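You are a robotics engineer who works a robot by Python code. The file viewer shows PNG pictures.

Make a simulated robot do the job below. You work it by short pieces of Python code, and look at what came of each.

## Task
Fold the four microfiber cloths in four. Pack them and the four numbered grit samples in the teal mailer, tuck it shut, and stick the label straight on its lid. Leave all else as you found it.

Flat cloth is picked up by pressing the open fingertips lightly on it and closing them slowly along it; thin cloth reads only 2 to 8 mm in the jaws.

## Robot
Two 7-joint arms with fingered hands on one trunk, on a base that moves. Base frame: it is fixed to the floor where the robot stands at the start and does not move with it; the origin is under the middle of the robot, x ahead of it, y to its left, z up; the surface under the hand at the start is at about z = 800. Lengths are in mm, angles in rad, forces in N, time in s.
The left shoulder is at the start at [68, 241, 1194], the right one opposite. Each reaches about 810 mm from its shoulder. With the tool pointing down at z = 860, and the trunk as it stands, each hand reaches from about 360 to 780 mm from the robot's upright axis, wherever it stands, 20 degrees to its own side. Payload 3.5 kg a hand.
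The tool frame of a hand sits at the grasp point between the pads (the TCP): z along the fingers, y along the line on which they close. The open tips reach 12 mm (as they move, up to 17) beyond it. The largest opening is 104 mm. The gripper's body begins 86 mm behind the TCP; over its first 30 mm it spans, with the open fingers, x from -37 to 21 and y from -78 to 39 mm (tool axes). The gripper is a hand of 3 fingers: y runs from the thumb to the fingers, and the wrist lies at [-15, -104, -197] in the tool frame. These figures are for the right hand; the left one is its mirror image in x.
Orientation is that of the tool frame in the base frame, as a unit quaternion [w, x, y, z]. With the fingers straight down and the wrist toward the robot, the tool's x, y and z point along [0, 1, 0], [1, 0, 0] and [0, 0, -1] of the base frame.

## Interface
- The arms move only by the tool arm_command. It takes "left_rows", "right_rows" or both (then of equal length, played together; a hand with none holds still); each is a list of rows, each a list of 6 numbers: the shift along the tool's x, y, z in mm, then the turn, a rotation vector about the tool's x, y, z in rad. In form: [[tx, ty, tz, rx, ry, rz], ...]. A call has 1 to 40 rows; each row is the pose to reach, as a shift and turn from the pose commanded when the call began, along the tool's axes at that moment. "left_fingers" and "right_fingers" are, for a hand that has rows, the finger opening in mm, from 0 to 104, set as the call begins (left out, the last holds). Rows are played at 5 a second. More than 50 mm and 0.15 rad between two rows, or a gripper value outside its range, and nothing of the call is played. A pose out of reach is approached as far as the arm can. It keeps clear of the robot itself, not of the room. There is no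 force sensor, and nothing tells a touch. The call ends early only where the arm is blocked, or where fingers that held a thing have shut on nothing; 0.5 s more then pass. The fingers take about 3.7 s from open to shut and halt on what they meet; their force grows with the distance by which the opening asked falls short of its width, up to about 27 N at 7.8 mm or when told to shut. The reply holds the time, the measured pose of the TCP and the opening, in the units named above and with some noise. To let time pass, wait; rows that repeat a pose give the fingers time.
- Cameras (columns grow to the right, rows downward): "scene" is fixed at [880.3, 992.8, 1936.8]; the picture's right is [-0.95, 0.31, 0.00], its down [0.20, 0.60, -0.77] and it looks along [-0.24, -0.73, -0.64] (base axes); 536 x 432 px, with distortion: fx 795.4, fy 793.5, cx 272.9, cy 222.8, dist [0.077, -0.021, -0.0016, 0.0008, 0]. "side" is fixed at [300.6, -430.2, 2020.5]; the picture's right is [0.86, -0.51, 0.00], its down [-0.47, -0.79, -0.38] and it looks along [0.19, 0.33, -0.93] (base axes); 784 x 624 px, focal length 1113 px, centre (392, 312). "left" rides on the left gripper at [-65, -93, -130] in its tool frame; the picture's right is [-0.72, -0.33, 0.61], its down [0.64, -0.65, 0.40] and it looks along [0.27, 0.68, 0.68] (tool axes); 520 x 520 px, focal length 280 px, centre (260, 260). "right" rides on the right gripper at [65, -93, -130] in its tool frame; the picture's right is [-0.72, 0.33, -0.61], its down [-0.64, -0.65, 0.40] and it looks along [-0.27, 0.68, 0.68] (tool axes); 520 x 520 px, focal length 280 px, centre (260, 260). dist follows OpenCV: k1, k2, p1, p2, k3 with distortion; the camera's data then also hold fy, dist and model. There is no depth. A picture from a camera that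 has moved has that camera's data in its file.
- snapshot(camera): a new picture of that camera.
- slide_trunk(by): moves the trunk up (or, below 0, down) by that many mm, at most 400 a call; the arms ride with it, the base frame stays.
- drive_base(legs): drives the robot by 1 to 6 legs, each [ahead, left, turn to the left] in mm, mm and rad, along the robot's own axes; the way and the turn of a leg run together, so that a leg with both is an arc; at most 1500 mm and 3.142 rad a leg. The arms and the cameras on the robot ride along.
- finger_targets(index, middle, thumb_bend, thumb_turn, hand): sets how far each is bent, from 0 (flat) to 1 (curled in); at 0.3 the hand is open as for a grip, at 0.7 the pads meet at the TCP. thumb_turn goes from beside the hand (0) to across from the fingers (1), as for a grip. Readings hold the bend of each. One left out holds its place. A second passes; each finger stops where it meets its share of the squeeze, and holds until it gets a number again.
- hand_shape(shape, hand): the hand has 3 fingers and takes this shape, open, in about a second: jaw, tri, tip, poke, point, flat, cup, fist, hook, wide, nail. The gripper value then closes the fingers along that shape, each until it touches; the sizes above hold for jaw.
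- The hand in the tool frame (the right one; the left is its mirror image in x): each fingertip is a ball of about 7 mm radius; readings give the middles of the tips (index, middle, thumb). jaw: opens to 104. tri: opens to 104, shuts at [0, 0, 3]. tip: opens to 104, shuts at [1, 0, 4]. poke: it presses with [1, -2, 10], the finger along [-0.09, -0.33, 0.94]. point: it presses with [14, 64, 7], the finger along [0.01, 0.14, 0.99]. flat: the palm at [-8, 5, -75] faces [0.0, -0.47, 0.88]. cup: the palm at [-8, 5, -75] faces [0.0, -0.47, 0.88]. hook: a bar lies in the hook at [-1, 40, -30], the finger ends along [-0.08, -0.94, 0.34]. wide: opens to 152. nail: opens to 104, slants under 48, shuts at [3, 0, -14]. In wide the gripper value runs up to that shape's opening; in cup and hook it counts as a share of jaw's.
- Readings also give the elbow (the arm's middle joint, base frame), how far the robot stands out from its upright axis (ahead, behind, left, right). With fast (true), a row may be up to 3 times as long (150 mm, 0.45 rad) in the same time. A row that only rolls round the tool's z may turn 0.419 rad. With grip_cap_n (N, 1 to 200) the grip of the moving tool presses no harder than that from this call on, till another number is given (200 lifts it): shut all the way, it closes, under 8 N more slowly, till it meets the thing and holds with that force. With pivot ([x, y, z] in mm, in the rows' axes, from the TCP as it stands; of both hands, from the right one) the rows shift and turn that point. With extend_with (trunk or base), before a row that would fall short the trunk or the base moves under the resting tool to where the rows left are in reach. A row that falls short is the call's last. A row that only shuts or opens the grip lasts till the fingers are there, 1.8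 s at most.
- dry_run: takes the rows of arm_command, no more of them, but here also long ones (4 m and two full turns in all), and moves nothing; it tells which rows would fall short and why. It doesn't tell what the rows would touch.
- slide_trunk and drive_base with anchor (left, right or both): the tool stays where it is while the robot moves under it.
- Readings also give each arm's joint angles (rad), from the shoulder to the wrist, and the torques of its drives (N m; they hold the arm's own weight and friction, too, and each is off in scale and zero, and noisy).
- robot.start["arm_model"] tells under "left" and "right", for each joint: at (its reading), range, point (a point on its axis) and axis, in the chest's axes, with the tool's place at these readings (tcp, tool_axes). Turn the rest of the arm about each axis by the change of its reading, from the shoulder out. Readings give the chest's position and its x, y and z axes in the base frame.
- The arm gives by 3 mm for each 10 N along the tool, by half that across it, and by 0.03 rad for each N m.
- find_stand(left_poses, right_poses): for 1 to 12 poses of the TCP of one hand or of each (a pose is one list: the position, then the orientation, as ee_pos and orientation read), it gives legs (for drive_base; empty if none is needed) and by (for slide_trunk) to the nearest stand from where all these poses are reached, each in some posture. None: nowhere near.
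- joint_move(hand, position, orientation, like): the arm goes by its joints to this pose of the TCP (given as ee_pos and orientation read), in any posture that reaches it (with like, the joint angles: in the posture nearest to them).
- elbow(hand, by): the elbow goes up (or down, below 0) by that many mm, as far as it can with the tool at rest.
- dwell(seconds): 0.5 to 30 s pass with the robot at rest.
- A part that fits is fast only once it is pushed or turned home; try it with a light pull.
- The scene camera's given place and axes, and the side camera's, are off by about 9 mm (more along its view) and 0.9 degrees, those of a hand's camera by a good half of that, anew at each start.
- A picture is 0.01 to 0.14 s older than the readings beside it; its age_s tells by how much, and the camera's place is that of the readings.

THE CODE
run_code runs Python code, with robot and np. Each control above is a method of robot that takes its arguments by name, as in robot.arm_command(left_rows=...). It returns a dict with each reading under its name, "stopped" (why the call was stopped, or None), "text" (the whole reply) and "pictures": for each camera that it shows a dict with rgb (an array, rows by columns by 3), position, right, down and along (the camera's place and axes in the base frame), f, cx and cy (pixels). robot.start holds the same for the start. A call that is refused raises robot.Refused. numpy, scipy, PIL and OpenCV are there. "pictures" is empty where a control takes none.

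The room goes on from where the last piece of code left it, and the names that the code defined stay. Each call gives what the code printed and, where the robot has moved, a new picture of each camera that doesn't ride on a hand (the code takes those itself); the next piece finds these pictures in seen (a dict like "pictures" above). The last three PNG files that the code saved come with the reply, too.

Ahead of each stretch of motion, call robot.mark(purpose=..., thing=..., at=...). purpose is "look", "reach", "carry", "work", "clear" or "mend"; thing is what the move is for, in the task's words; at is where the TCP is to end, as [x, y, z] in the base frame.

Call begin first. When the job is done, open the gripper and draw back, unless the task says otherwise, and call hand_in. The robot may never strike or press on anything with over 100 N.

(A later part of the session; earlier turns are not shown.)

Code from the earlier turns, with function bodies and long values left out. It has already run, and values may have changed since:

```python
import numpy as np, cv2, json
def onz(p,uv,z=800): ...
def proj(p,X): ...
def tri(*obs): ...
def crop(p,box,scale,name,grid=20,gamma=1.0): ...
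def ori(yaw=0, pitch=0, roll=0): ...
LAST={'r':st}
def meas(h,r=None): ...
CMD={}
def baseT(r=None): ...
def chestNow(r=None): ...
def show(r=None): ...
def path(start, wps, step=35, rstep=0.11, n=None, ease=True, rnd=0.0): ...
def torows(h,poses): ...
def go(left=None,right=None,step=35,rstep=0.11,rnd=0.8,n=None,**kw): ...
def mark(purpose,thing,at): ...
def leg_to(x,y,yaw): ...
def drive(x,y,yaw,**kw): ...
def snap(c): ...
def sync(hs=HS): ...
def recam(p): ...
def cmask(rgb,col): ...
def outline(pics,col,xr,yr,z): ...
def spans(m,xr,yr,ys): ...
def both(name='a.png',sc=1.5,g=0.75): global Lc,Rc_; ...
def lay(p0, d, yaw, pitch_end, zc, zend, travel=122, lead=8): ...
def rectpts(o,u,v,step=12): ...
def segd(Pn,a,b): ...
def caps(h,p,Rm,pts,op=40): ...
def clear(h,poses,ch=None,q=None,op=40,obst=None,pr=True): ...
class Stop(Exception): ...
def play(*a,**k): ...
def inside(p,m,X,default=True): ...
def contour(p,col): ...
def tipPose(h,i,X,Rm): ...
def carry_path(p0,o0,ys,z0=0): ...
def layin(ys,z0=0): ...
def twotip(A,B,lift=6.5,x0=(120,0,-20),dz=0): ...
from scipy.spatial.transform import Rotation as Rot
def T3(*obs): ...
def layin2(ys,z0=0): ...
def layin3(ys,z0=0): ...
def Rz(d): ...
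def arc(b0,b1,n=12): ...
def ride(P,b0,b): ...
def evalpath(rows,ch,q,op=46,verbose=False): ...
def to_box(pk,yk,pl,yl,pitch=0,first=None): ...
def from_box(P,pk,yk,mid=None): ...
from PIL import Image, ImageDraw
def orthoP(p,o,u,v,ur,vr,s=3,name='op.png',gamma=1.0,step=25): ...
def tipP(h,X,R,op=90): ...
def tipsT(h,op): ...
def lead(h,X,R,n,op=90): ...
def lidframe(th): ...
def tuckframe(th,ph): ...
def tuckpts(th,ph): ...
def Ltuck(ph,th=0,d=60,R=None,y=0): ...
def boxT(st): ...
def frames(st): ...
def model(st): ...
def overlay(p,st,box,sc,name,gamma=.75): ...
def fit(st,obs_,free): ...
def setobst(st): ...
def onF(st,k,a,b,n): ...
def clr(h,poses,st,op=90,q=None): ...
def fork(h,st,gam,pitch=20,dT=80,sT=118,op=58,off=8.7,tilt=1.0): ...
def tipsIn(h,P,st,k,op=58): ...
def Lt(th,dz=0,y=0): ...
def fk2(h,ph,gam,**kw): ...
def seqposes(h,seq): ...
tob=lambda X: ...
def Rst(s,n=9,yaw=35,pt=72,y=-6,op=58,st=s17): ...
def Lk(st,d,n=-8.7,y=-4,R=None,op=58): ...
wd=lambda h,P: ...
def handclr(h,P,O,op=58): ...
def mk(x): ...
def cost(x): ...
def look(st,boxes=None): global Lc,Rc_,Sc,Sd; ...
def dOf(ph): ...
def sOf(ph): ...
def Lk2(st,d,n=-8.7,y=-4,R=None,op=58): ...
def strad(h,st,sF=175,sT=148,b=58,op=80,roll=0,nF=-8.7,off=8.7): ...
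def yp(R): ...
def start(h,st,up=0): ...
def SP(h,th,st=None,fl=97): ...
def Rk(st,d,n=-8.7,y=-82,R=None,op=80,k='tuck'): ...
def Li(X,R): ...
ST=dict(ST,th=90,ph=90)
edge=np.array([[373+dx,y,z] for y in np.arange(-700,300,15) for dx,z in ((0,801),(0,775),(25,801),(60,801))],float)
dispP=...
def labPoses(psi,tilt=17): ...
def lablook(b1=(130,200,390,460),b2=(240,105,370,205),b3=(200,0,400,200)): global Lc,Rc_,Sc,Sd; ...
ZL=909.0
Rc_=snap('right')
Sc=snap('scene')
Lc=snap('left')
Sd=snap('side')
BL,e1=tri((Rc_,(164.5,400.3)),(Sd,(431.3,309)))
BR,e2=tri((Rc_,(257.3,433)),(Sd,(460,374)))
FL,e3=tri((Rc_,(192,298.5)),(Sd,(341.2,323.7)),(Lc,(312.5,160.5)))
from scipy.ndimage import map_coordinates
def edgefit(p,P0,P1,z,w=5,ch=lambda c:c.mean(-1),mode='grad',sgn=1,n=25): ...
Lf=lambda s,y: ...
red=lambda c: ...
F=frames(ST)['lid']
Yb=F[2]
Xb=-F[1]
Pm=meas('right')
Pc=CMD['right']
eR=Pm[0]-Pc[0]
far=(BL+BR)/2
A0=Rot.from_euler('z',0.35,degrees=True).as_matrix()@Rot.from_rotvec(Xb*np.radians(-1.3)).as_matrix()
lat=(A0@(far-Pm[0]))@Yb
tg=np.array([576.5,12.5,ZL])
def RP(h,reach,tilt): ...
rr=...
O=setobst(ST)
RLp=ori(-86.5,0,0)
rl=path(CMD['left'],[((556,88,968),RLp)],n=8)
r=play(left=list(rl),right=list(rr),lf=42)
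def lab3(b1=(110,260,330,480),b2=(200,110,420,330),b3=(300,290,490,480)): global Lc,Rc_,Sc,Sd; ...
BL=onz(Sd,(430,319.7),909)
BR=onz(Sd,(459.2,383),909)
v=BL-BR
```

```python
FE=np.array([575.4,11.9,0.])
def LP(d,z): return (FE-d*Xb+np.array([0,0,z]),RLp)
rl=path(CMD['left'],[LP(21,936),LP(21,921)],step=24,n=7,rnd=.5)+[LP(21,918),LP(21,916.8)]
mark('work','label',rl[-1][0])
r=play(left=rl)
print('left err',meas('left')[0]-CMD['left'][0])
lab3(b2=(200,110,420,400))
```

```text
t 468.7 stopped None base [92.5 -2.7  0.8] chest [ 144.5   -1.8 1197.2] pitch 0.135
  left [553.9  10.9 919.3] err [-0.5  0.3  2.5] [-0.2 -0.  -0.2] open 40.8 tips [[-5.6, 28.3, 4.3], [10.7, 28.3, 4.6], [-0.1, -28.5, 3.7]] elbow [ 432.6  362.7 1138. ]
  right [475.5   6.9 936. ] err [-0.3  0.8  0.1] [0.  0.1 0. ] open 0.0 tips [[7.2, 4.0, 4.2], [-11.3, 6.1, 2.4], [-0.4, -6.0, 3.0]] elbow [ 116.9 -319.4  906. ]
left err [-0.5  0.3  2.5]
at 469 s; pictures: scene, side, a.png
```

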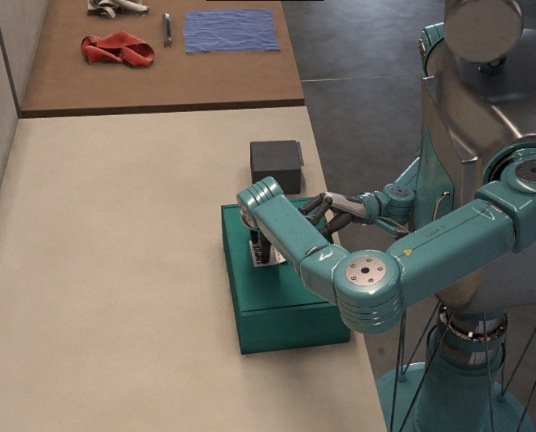

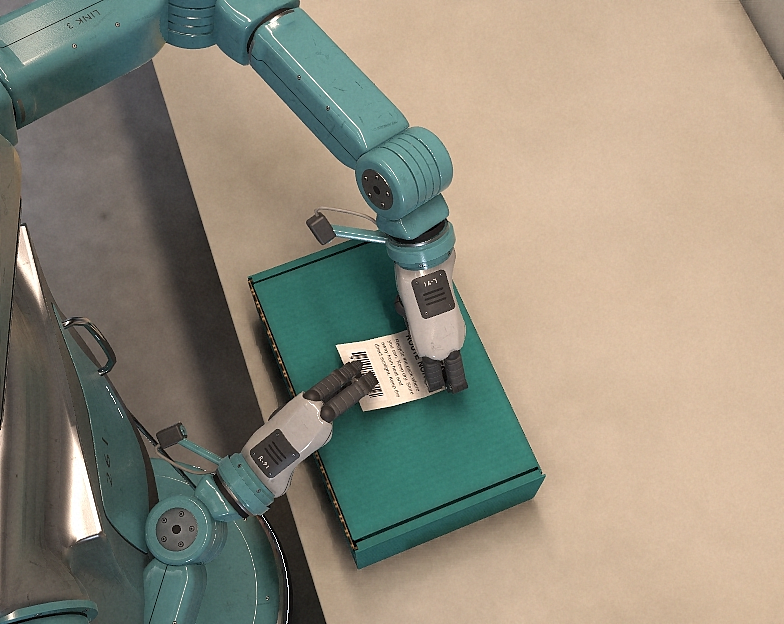

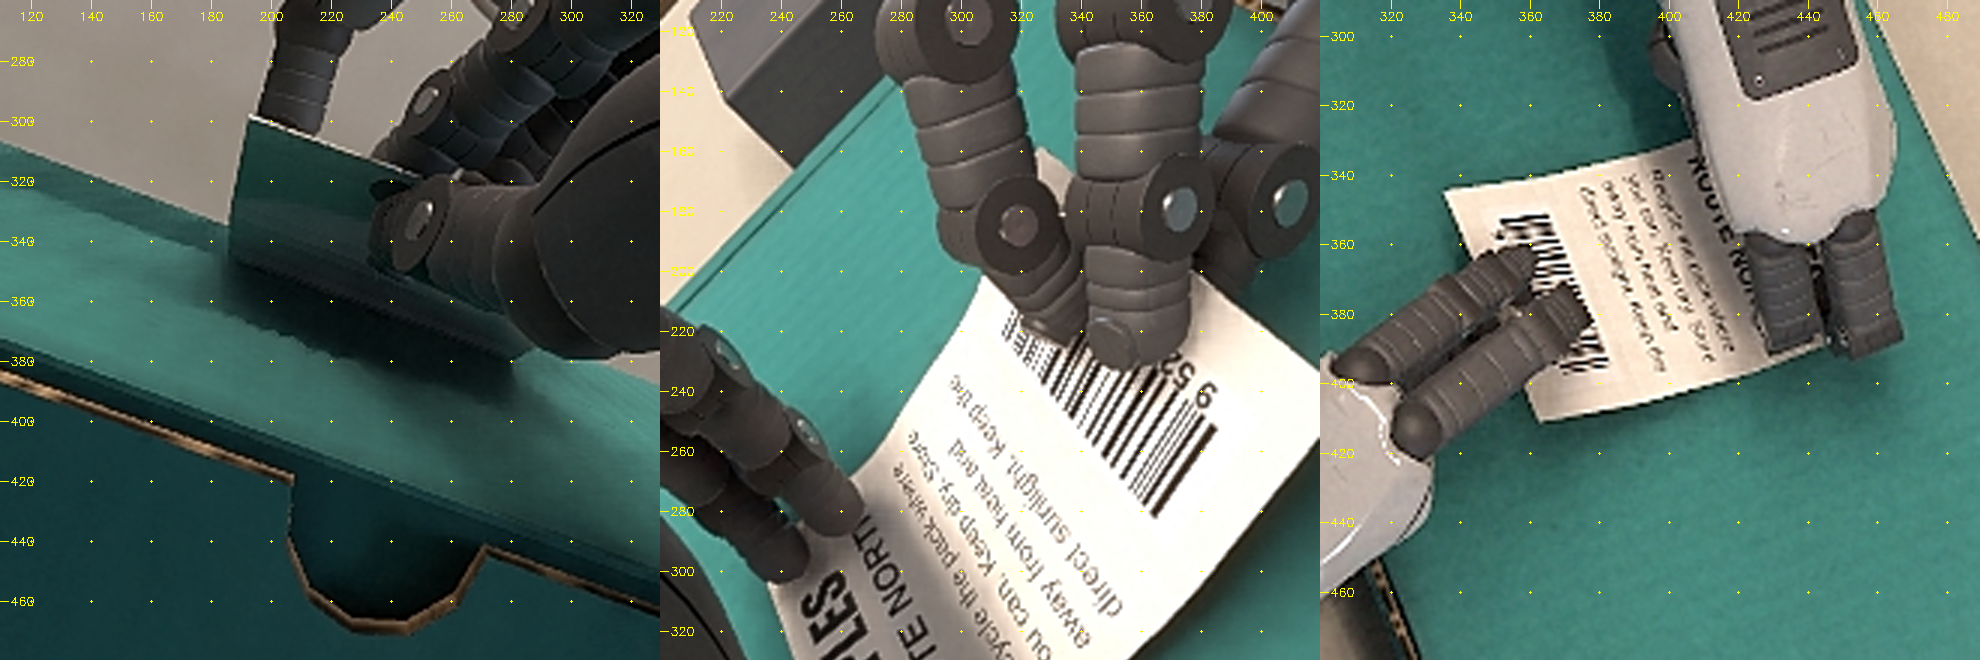

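```python
Pc=CMD['right']
mark('clear','label',Pc[0]-75*Xb+np.array([0,-60,45]))
r=play(left=[LP(21,915.8),LP(21,915.3),LP(21,915.3)],right=[(Pc[0]+np.array([0,0,dz]),Pc[1]) for dz in (1,2.5,3.5)],rf=15)
Pc=CMD['right']
rr=path(Pc,[(Pc[0]-24*Xb+np.array([0,0,2]),Pc[1]),(Pc[0]-52*Xb+np.array([0,-22,16]),Pc[1]),(Pc[0]-68*Xb+np.array([0,-70,40]),Pc[1])],step=14,rnd=.8)
print([round(wd('right',p)) for p in rr])
r=play(right=list(rr),dry=True);assert 'every row' in r['text']
r=play(right=list(rr))
print('left err',meas('left')[0]-CMD['left'][0])
lab3(b1=(110,240,370,500),b2=(200,160,480,440))
```

```text
t 469.8 stopped None base [92.6 -2.7  0.8] chest [ 144.8   -1.5 1197.2] pitch 0.135
  left [554.2  10.5 918.5] err [-0.2 -0.1  3.2] [-0.2 -0.  -0.2] open 42.0 tips [[-5.6, 28.3, 4.3], [10.7, 28.3, 4.6], [-0.1, -30.0, 2.8]] elbow [ 432.6  362.7 1138. ]
  right [476.5   6.4 938.4] err [ 0.8  0.2 -1. ] [0.  0.1 0. ] open 13.4 tips [[5.5, 12.0, 4.3], [-10.8, 13.3, 4.1], [-1.4, -17.1, 3.2]] elbow [ 116.9 -319.4  906. ]
[322, 317, 310, 300, 291, 281, 271, 261, 252, 245, 243]
dry: right hand would fall short: row 2, 3, 4, 5, 6, 7, 8, 9, 10, 11 (row 2: the arm would meet the robot's body; short by 11.0 mm and 0.0 rad; the last pose is in reach with the trunk moved by 100.0 mm; with extend_with the robot looks for a place from which the rows are in reach)
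right fingertips at the last pose, as now bent (base frame): [[393.0, -149.0, 992.0], [396.0, -165.0, 988.0], [377.0, -150.0, 962.0]]
Traceback (most recent call last):
  File "code205", line 7, in <module>
    r=play(right=list(rr),dry=True);assert 'every row' in r['text']
                                           ^^^^^^^^^^^^^^^^^^^^^^^^
AssertionError
at 470 s; pictures: scene, side
```

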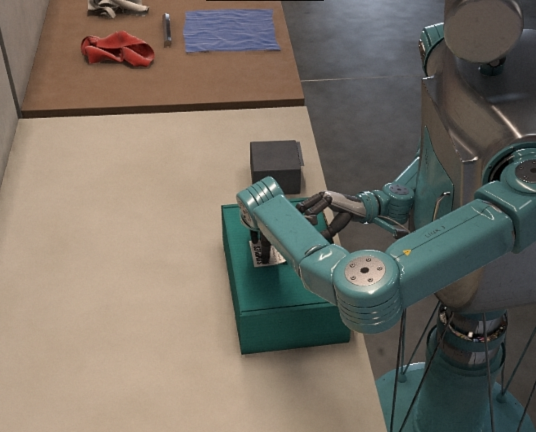

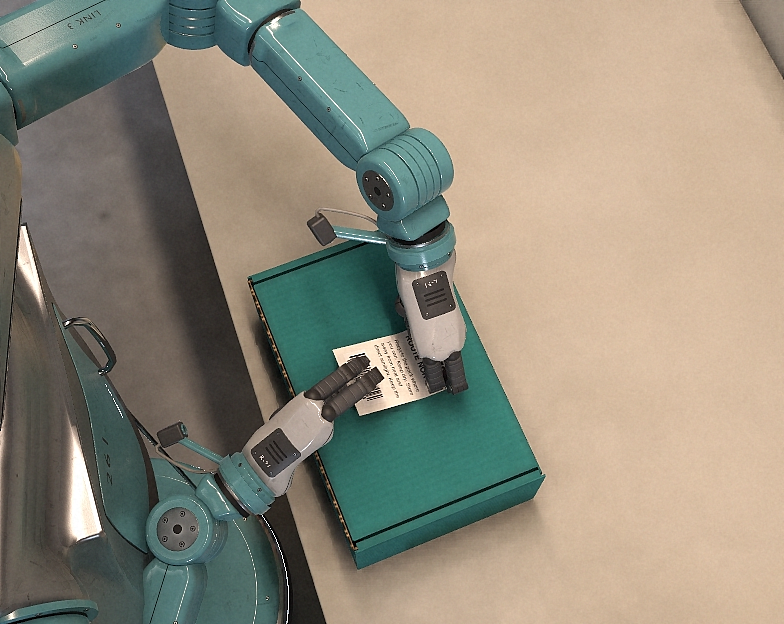

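```python
Rz=lambda a: Rot.from_euler('z',a,degrees=True).as_matrix()
Pc=CMD['right']
rr=path(Pc,[(Pc[0]+np.array([-24,-10,2]),Rz(11)@Pc[1]),(Pc[0]+np.array([-45,-40,16]),Rz(22)@Pc[1]),(Pc[0]+np.array([-58,-125,45]),Rz(30)@Pc[1])],step=20,rstep=.06,rnd=.8)
print([round(wd('right',p)) for p in rr])
O=setobst(ST);O['edge']=edge;O['disp']=dispP;print(clear('right',rr,op=15,obst=O,pr=False)[0])
r=play(right=list(rr),dry=True);assert 'every row' in r['text']
mark('clear','label',rr[-1][0])
r=play(right=list(rr))
print('left err',meas('left')[0]-CMD['left'][0])
lab3(b1=(110,200,370,460),b2=(200,160,480,440))
```

```text
[321, 314, 308, 301, 293, 285, 278, 272, 266, 262, 260, 260, 260]
{'walls': (9, 'thumb2', 2), 'disp': (112, 'wrist', 12), 'lid': (5, 'thumb2', 0), 'tuck': (6, 'thumb2', 2), 'R': (59, 'thumb2', 10), 'L': (138, 'thumb', 0), 'edge': (102, 'wrist', 0)}
dry: every row is in reach
right fingertips at the last pose, as now bent (base frame): [[389.0, -196.0, 997.0], [399.0, -209.0, 993.0], [375.0, -205.0, 967.0]]
t 473.2 stopped None base [92.5 -2.7  0.8] chest [ 144.5   -2.  1197.2] pitch 0.135
  left [554.3   9.7 918.5] err [-0.1 -0.9  3.2] [-0.2 -0.  -0.1] open 42.7 tips [[-5.6, 28.3, 4.3], [10.9, 29.4, 4.4], [0.3, -28.5, 2.5]] elbow [ 432.8  361.7 1138. ]
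  right [ 416.8 -118.9  984.6] err [-1.   0.   0.2] [-0.1 -0.2  0.1] open 14.4 tips [[5.4, 14.8, 4.2], [-11.1, 15.2, 4.1], [0.3, -15.9, 2.9]] elbow [ 174.7 -527.9 1093. ]
left err [-0.1 -0.9  3.2]
at 473 s; pictures: scene, side, a.png
```

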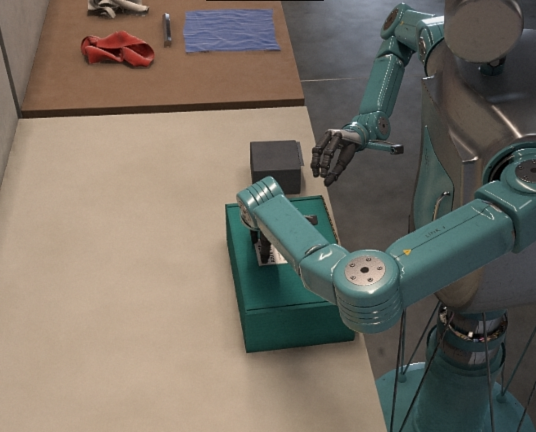

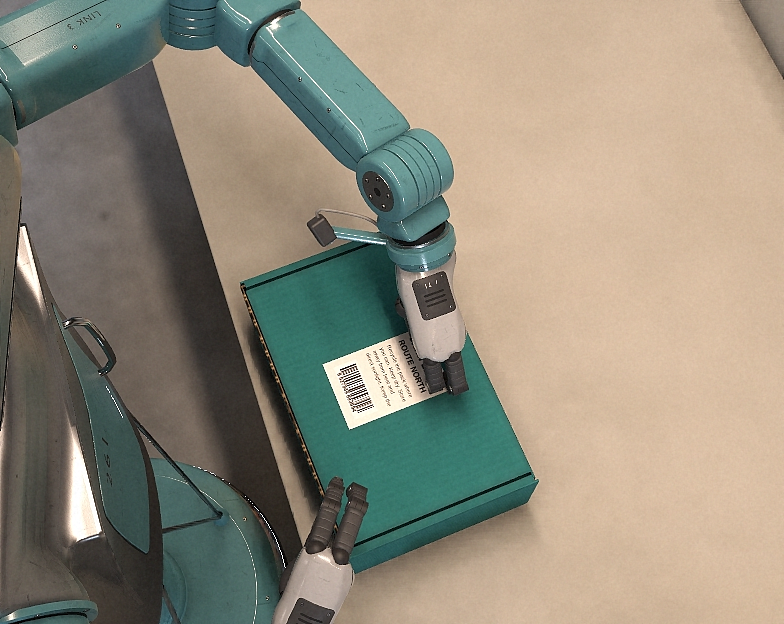

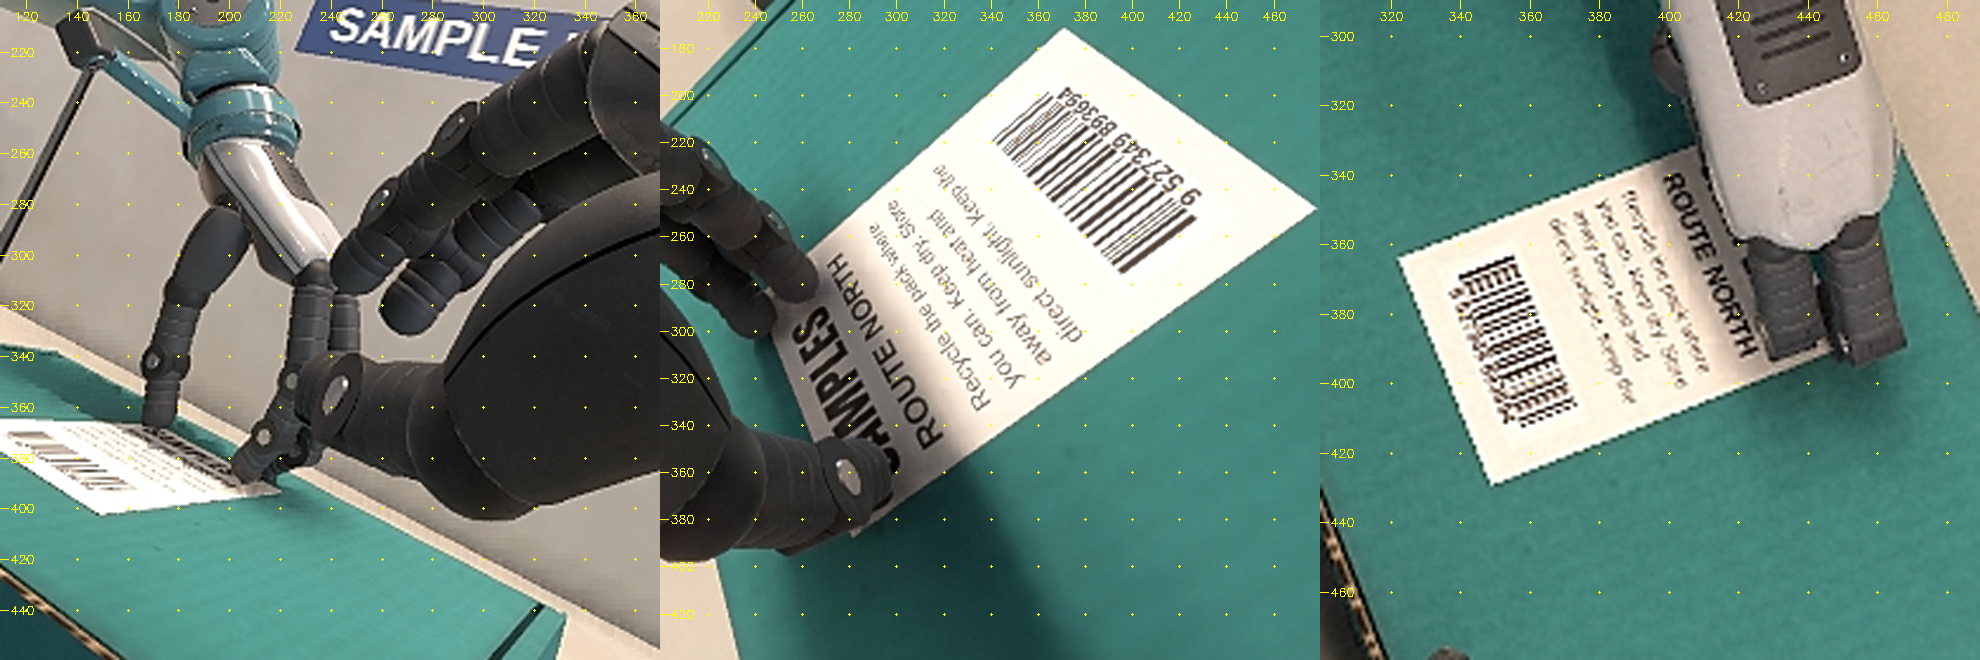

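```python
FLc=onz(Sd,(321.7,363.3),908.5);FRc=onz(Sd,(349,429.5),908.5);print(FLc,FRc,tri((Sd,(349,429.5)),(Lc,(371,171.3)),(Rc_,(149.5,402.5))),tri((Sd,(321.7,363.3)),(Lc,(478,247.5))))
ST=fit(dict(ST,th=90),[(Sd,'rFL',(240.5,281)),(Sd,'rBR',(539,479.5)),(Sc,'bBL',(246.5,352)),(Sc,'rBR',(225,204))],['dx','dy','yaw'])
v=FLc-FRc
print('label near',edgefit(Sd,FRc[:2]+.1*v[:2],FLc[:2]-.1*v[:2],908.5,ch=red,sgn=-1,w=3))
print('label right side',edgefit(Sd,FRc[:2]+5*Xb[:2],FRc[:2]+75*Xb[:2],908.5,ch=red,sgn=1,w=3))
print('back edge',edgefit(Sd,Lf(0,-130),Lf(0,-10),908,ch=red,sgn=-1))
print('right slot',edgefit(Sd,Lf(150,-149),Lf(15,-149),906,mode='min'))
print('left slot',edgefit(Sd,Lf(190,149),Lf(80,149),906,mode='min'))
look(ST)
```

```text
[449.1  39.8 908.5] [454.2 -37.3 908.5] (array([454.6, -36.7, 906. ]), [0.3, 0.5, 0.2]) (array([449.7,  39.9, 907.3]), [0.6, 0.6])
{'dx': -26.2, 'dy': 2.7, 'yaw': 3.6, 'th': 90, 'ph': 90, 'R': 91, 'L': 91} [[-0.9, -0.0], [0.1, 0.4], [-1.2, 1.0], [-0.4, -0.2]]
label near (93.67, array([451.6,   1.2]), 0.14)
label right side (3.94, array([494.1, -34.4]), 0.11)
back edge (93.67, array([610.4, -57.9]), 0.11)
right slot (3.76, array([ 533.8, -142.5]), 0.6)
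left slot (3.58, array([462.7, 152. ]), 0.67)
at 473 s; pictures: o1.png, o3.png
```

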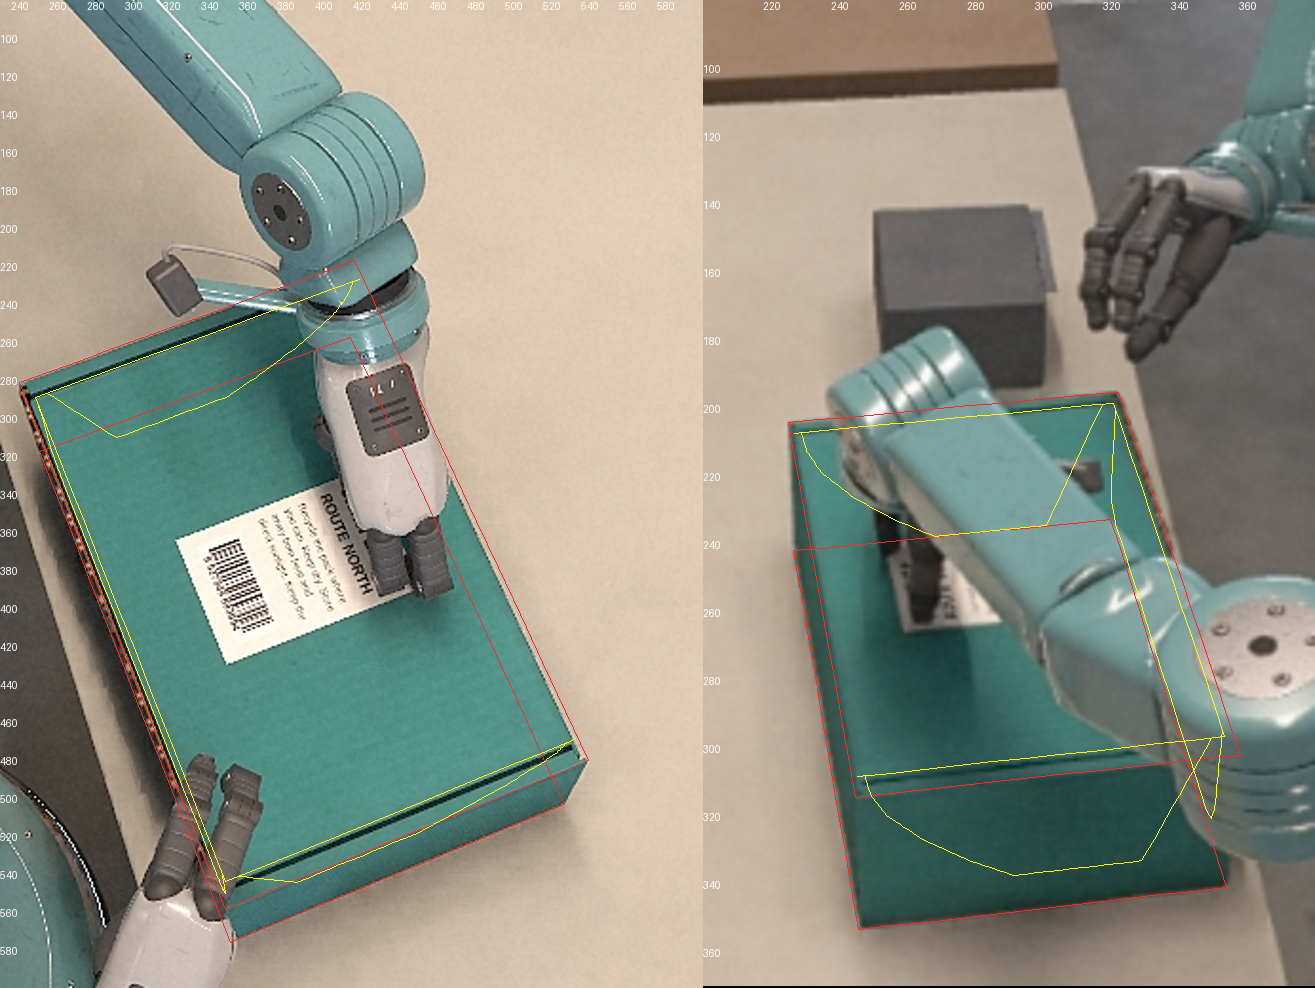

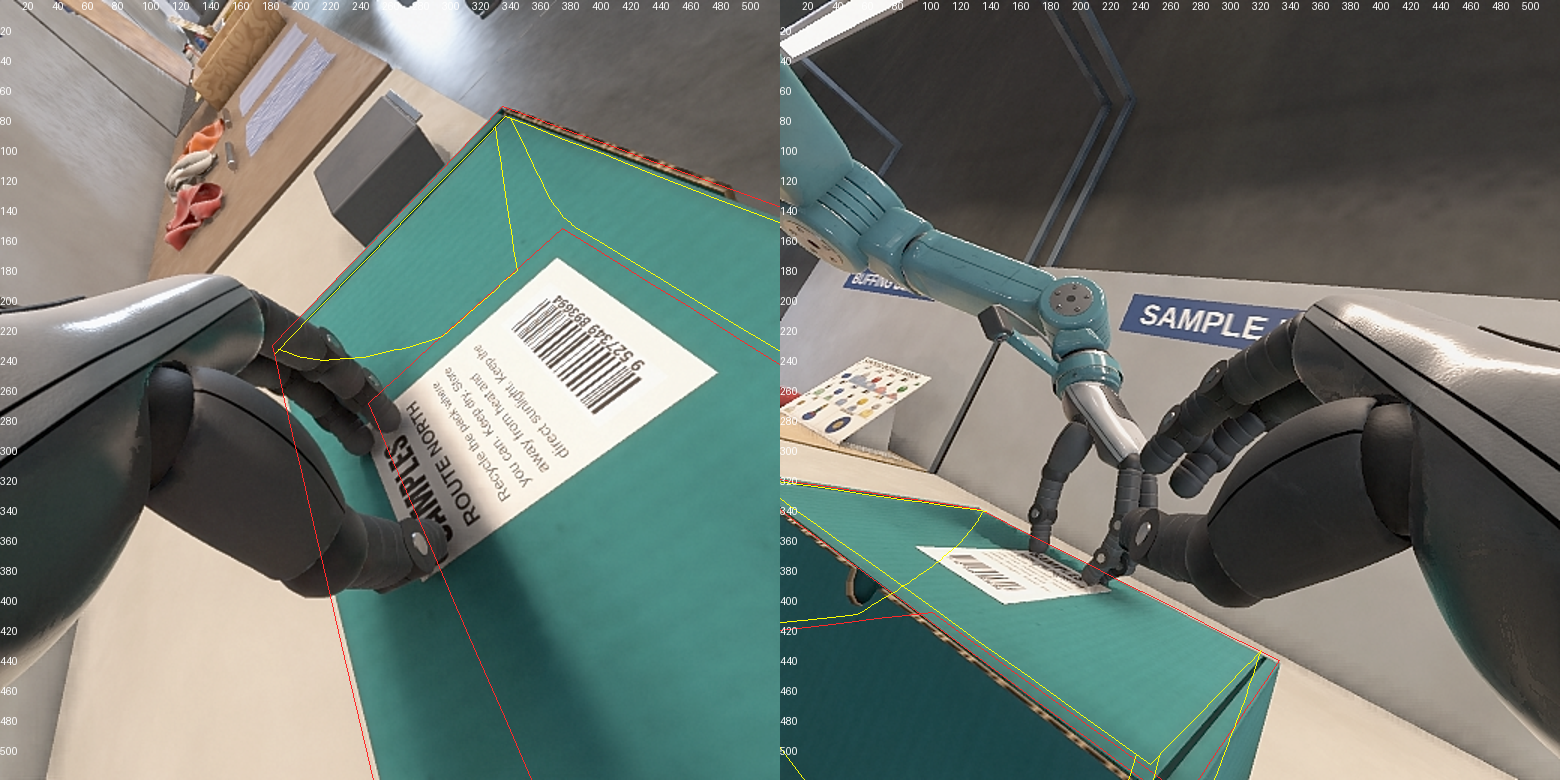

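```python
NE=np.array([451.6,1.2,0.]); Xb=np.array([np.cos(np.radians(3.67)),np.sin(np.radians(3.67)),0])
def LN(d,z): return (NE+d*Xb+np.array([0,0,z]),RLp)
c=CMD['left'][0]
rl=[(c+np.array([0,0,7]),RLp),(c+np.array([-8,-1,14]),RLp),LN(74,931),LN(58,927),LN(56,919),LN(56,915.3),LN(56,915.1),LN(56,915.1)]
mark('work','label',rl[-1][0])
r=play(left=rl); print('left err',meas('left')[0]-CMD['left'][0])
rl=[LN(56,922),LN(48,929),LN(32,930),LN(19,926),LN(17,918.5),LN(17,915.2),LN(17,914.8),LN(17,914.8)]
mark('work','label',rl[-1][0])
r=play(left=rl); print('left err',meas('left')[0]-CMD['left'][0])
lab3(b1=(0,280,260,520),b2=(150,160,480,490))
```

```text
t 475.0 stopped None base [92.5 -2.7  0.8] chest [ 144.2   -1.8 1198.1] pitch 0.134
  left [506.8   5.2 917. ] err [-0.7  0.4  1.9] [-0.2 -0.  -0.1] open 43.4 tips [[-5.6, 28.3, 4.3], [10.8, 27.9, 3.9], [-0.6, -29.6, 3.1]] elbow [ 426.8  374.7 1142. ]
  right [ 417.4 -118.5  984.8] err [-0.3  0.4  0.4] [-0.1 -0.3 -0.1] open 14.4 tips [[5.4, 14.8, 4.2], [-11.1, 15.2, 4.1], [0.3, -15.9, 2.9]] elbow [ 174.5 -526.9 1093. ]
left err [-0.7  0.4  1.9]
t 477.2 stopped None base [92.5 -2.7  0.8] chest [ 144.5   -1.8 1198. ] pitch 0.134
  left [468.1   3.  915.5] err [-0.5  0.7  0.7] [ 0.   0.  -0.1] open 43.7 tips [[-5.6, 28.3, 4.3], [10.8, 27.9, 2.8], [-0.5, -28.9, 3.3]] elbow [ 423.4  381.2 1138. ]
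  right [ 417.5 -118.6  984.7] err [-0.2  0.3  0.3] [-0.1 -0.3 -0.1] open 14.4 tips [[5.4, 14.8, 4.2], [-11.1, 15.2, 4.1], [0.3, -15.9, 2.9]] elbow [ 174.5 -526.9 1093. ]
left err [-0.5  0.7  0.7]
at 477 s; pictures: scene, side, a.png
```

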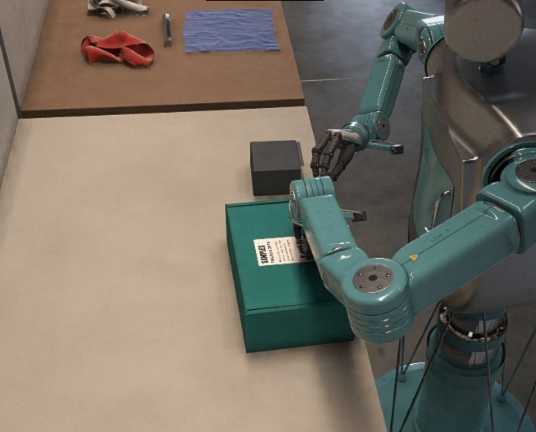

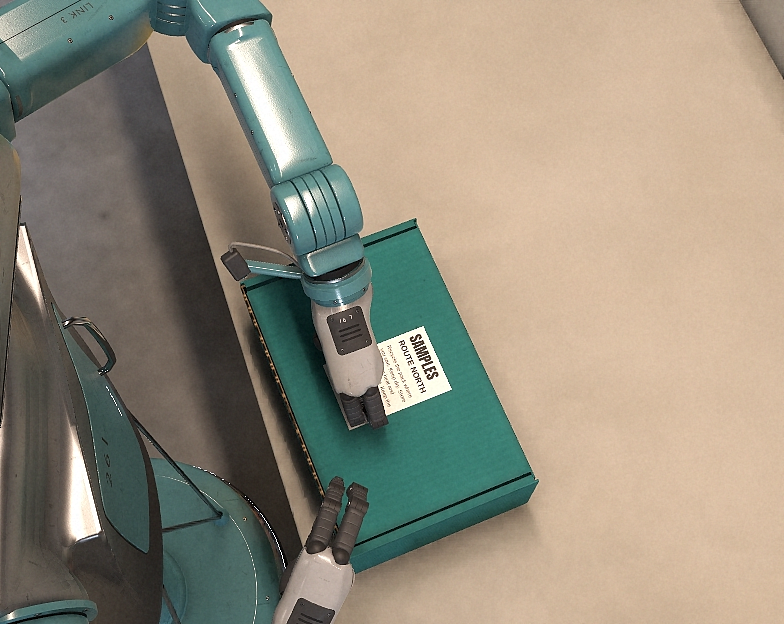

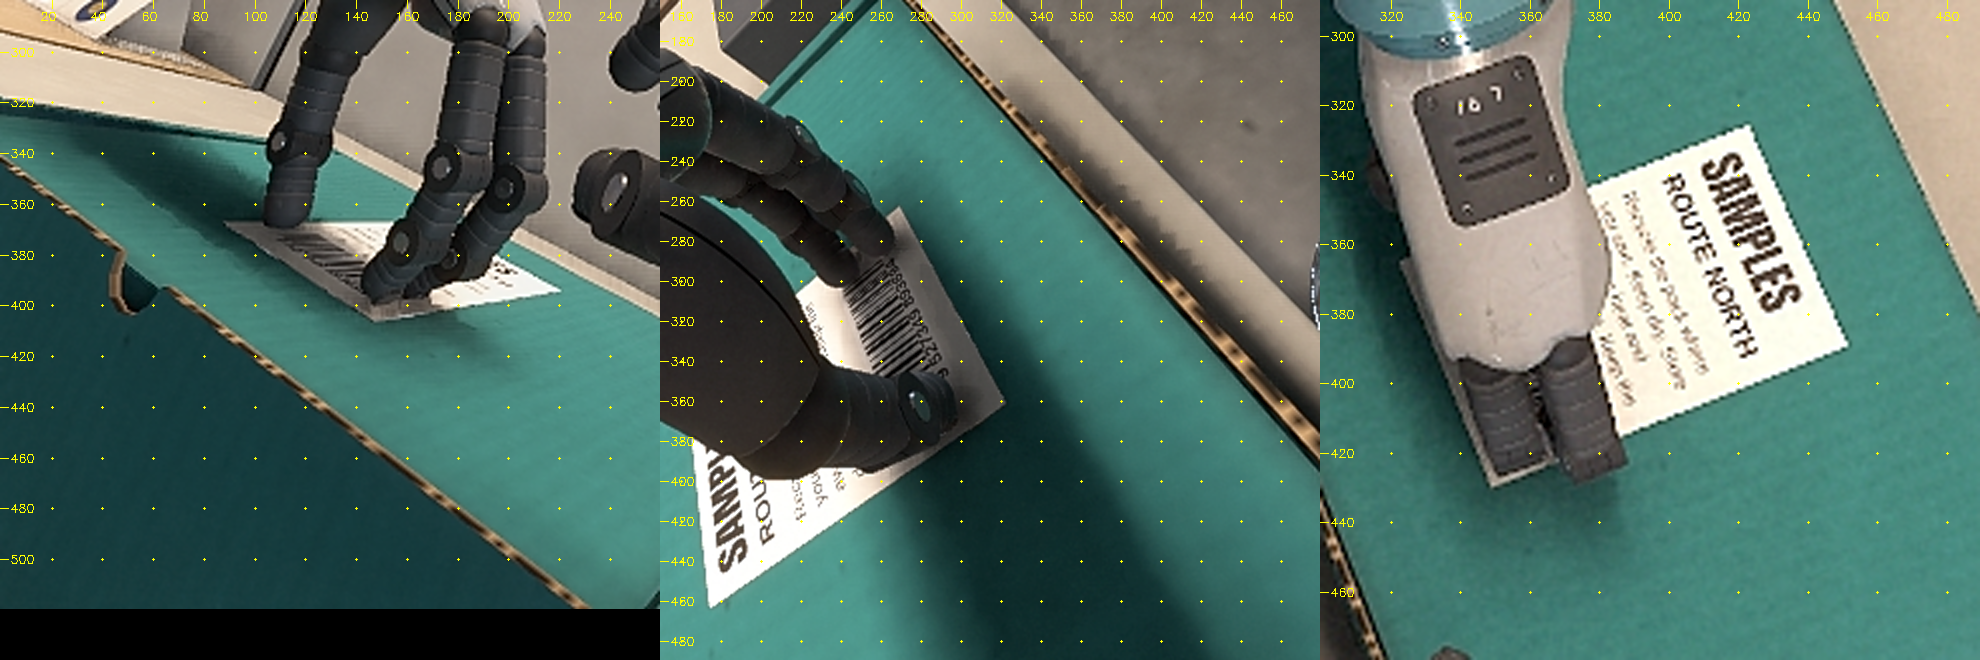

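```python
c=CMD['left'][0];Pc=CMD['right']
rl=path(CMD['left'],[(c+np.array([0,2,30]),RLp),((470,235,1050),ori(-75,15,0))],step=28,n=12,rnd=.6)
rr=path(Pc,[((420,-235,1045),Rz(14)@Pc[1])],n=12)
print([round(wd('right',p)) for p in rr],[round(wd('left',p)) for p in rl])
r=play(left=list(rl),right=list(rr),dry=True);assert 'every row' in r['text']
mark('clear','mailer',rl[-1][0])
r=play(left=rl[:2],right=rr[:2]) if False else None
r=play(left=list(rl),right=list(rr),lf=70,rf=70,grip_cap_n=200)
Sd=snap('side');Sc=snap('scene');Lc=snap('left');Rc_=snap('right')
A_=crop(Sd,(220,190,570,600),2.3,None,grid=0);B_=crop(Sc,(205,125,375,365),3.9,None,grid=0,gamma=.8)
I=Image.new('RGB',(A_.shape[1]+B_.shape[1],max(A_.shape[0],B_.shape[0])));I.paste(Image.fromarray(A_),(0,0));I.paste(Image.fromarray(B_),(A_.shape[1],0));I.save('a.png')
I=Image.new('RGB',(1560,780));I.paste(Image.fromarray(Lc['rgb']).resize((780,780),Image.BICUBIC),(0,0));I.paste(Image.fromarray(Rc_['rgb']).resize((780,780),Image.BICUBIC),(780,0));I.save('b.png')
```

```text
[260, 262, 264, 267, 271, 276, 282, 288, 295, 302, 308, 310] [348, 339, 326, 315, 307, 302, 300, 300, 304, 310, 317, 319]
dry: every row is in reach
left fingertips at the last pose, as now bent (base frame): [[505.0, 101.0, 1054.0], [522.0, 103.0, 1055.0], [508.0, 157.0, 1040.0]]
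right fingertips at the last pose, as now bent (base frame): [[364.0, -309.0, 1058.0], [377.0, -319.0, 1053.0], [354.0, -320.0, 1030.0]]
t 480.1 stopped None base [92.5 -2.7  0.8] chest [ 144.7   -1.9 1197.7] pitch 0.135
  left [ 469.6  235.7 1050.3] err [-0.4  0.7  0.3] [ 0.1  0.  -0.1] open 70.3 tips [[-5.9, 41.4, 4.4], [10.9, 42.3, 4.0], [-0.4, -42.6, 2.7]] elbow [ 210.9  538.4 1193. ]
  right [ 420.5 -234.6 1044.9] err [ 0.5  0.4 -0.1] [-0.  -0.1  0.1] open 71.0 tips [[6.3, 42.0, 3.8], [-11.3, 41.8, 4.5], [-0.7, -43.1, 3.2]] elbow [ 194.3 -537.9 1253. ]
at 480 s; pictures: scene, side, a.png, b.png
```

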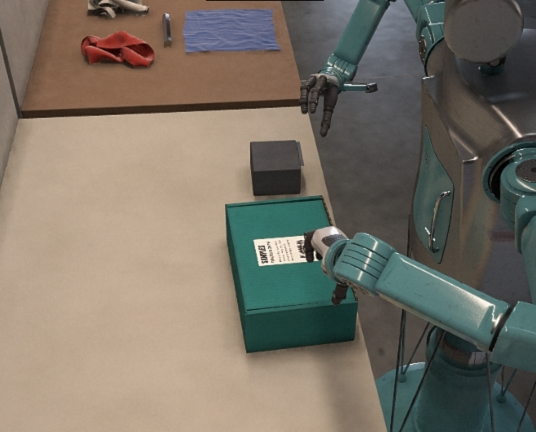

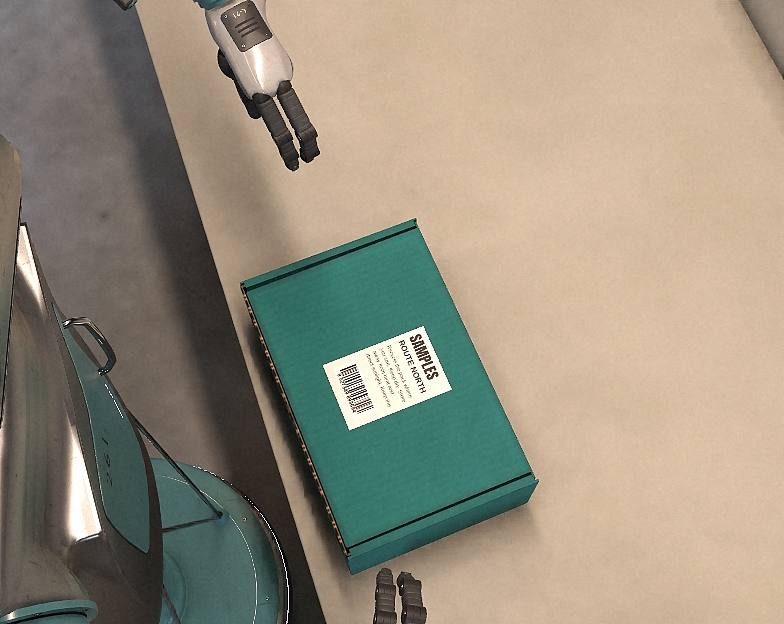

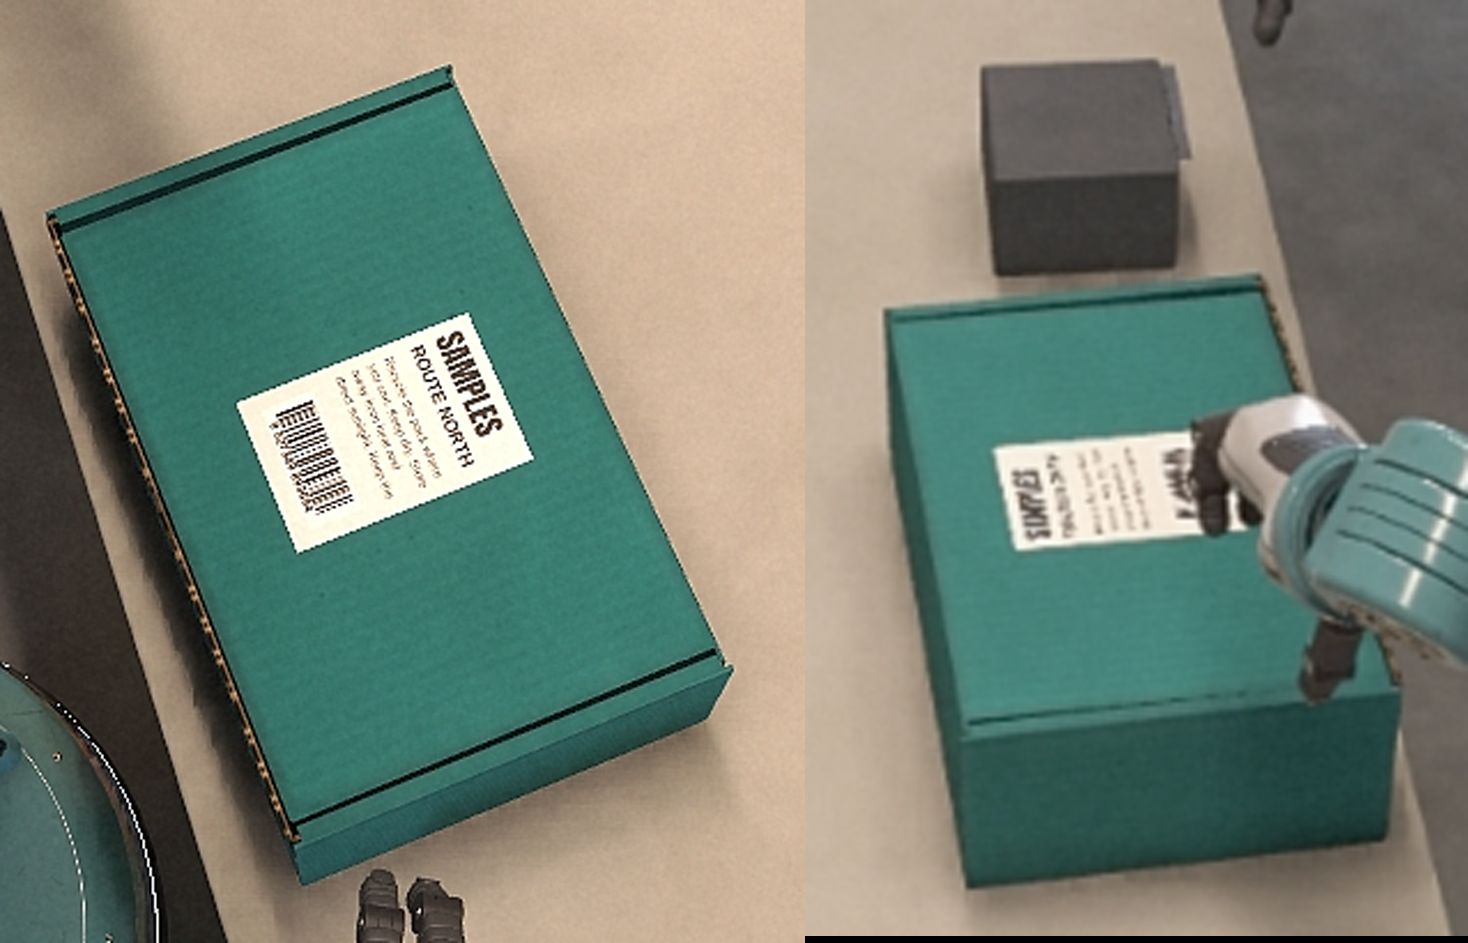

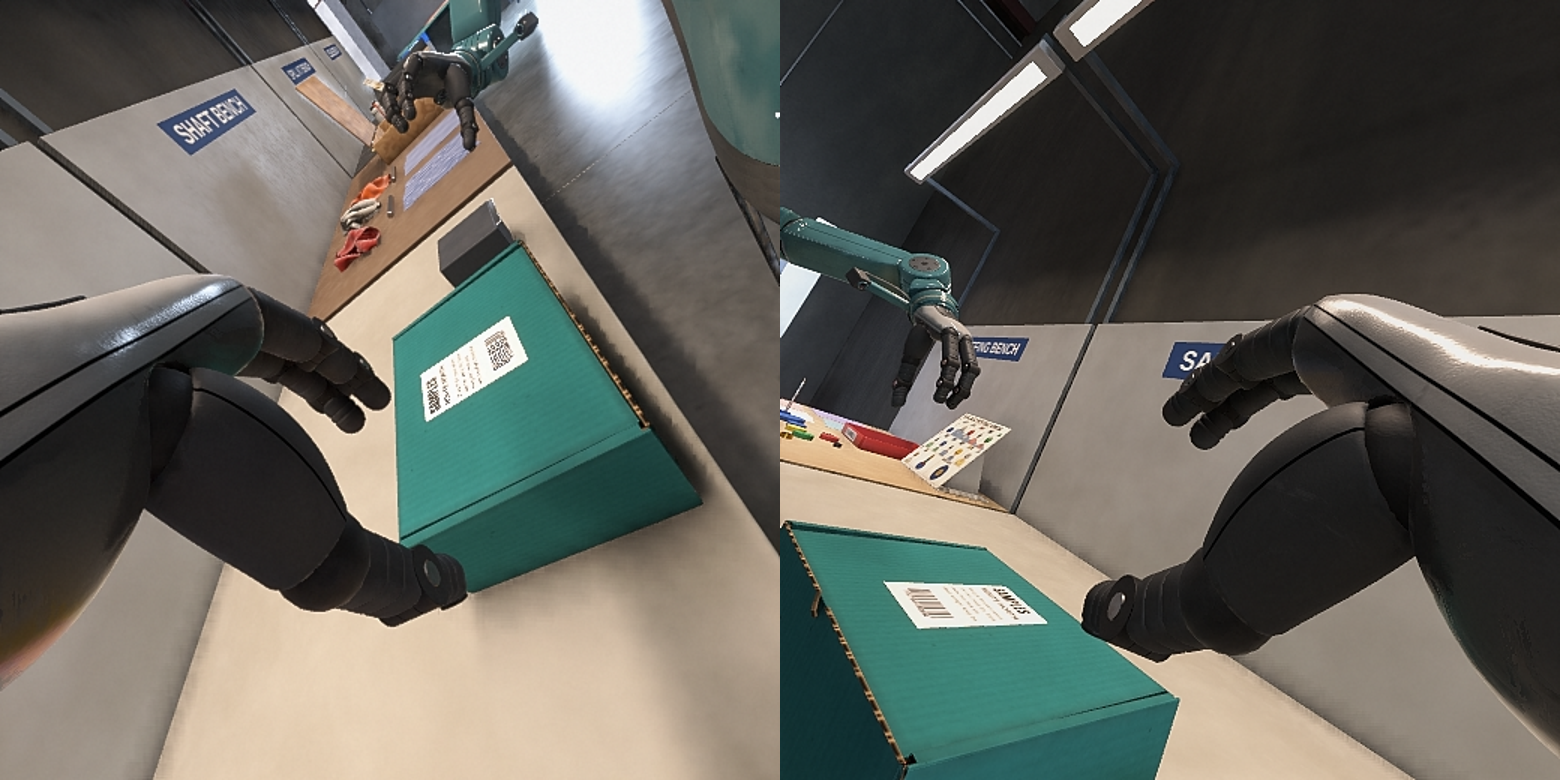

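```python
R0,L0_=Rc_,Lc
r=robot.dwell(seconds=6);LAST['r']=r
Sd=snap('side');Lc=snap('left');Rc_=snap('right')
print('label near',edgefit(Sd,FRc[:2]+.1*v[:2],FLc[:2]-.1*v[:2],905,ch=red,sgn=-1,w=3))
print('label right side',edgefit(Sd,FRc[:2]+5*Xb[:2],FRc[:2]+108*Xb[:2],906,ch=red,sgn=1,w=3))
print('back edge',edgefit(Sd,Lf(0,-130),Lf(0,130),908,ch=red,sgn=-1))
print('right slot',edgefit(Sd,Lf(185,-149),Lf(15,-149),906,mode='min'))
I=Image.new('RGB',(1600,1040))
for i,p in enumerate((R0,Rc_)): I.paste(Image.fromarray(crop(p,(0,330,280,520),2.85,None,grid=20,gamma=.8)),(800*i,0))
for i,p in enumerate((L0_,Lc)): I.paste(Image.fromarray(crop(p,(240,150,500,310),3.05,None,grid=20,gamma=.8)),(800*i,548))
I.save('a.png')
```

```text
label near (93.59, array([451.6,   1.2]), 0.16)
label right side (3.98, array([510.5, -33.1]), 0.14)
back edge (93.66, array([605.9,  12. ]), 0.12)
right slot (3.78, array([ 516.4, -143.9]), 0.43)
at 486 s; pictures: scene, side, a.png
```

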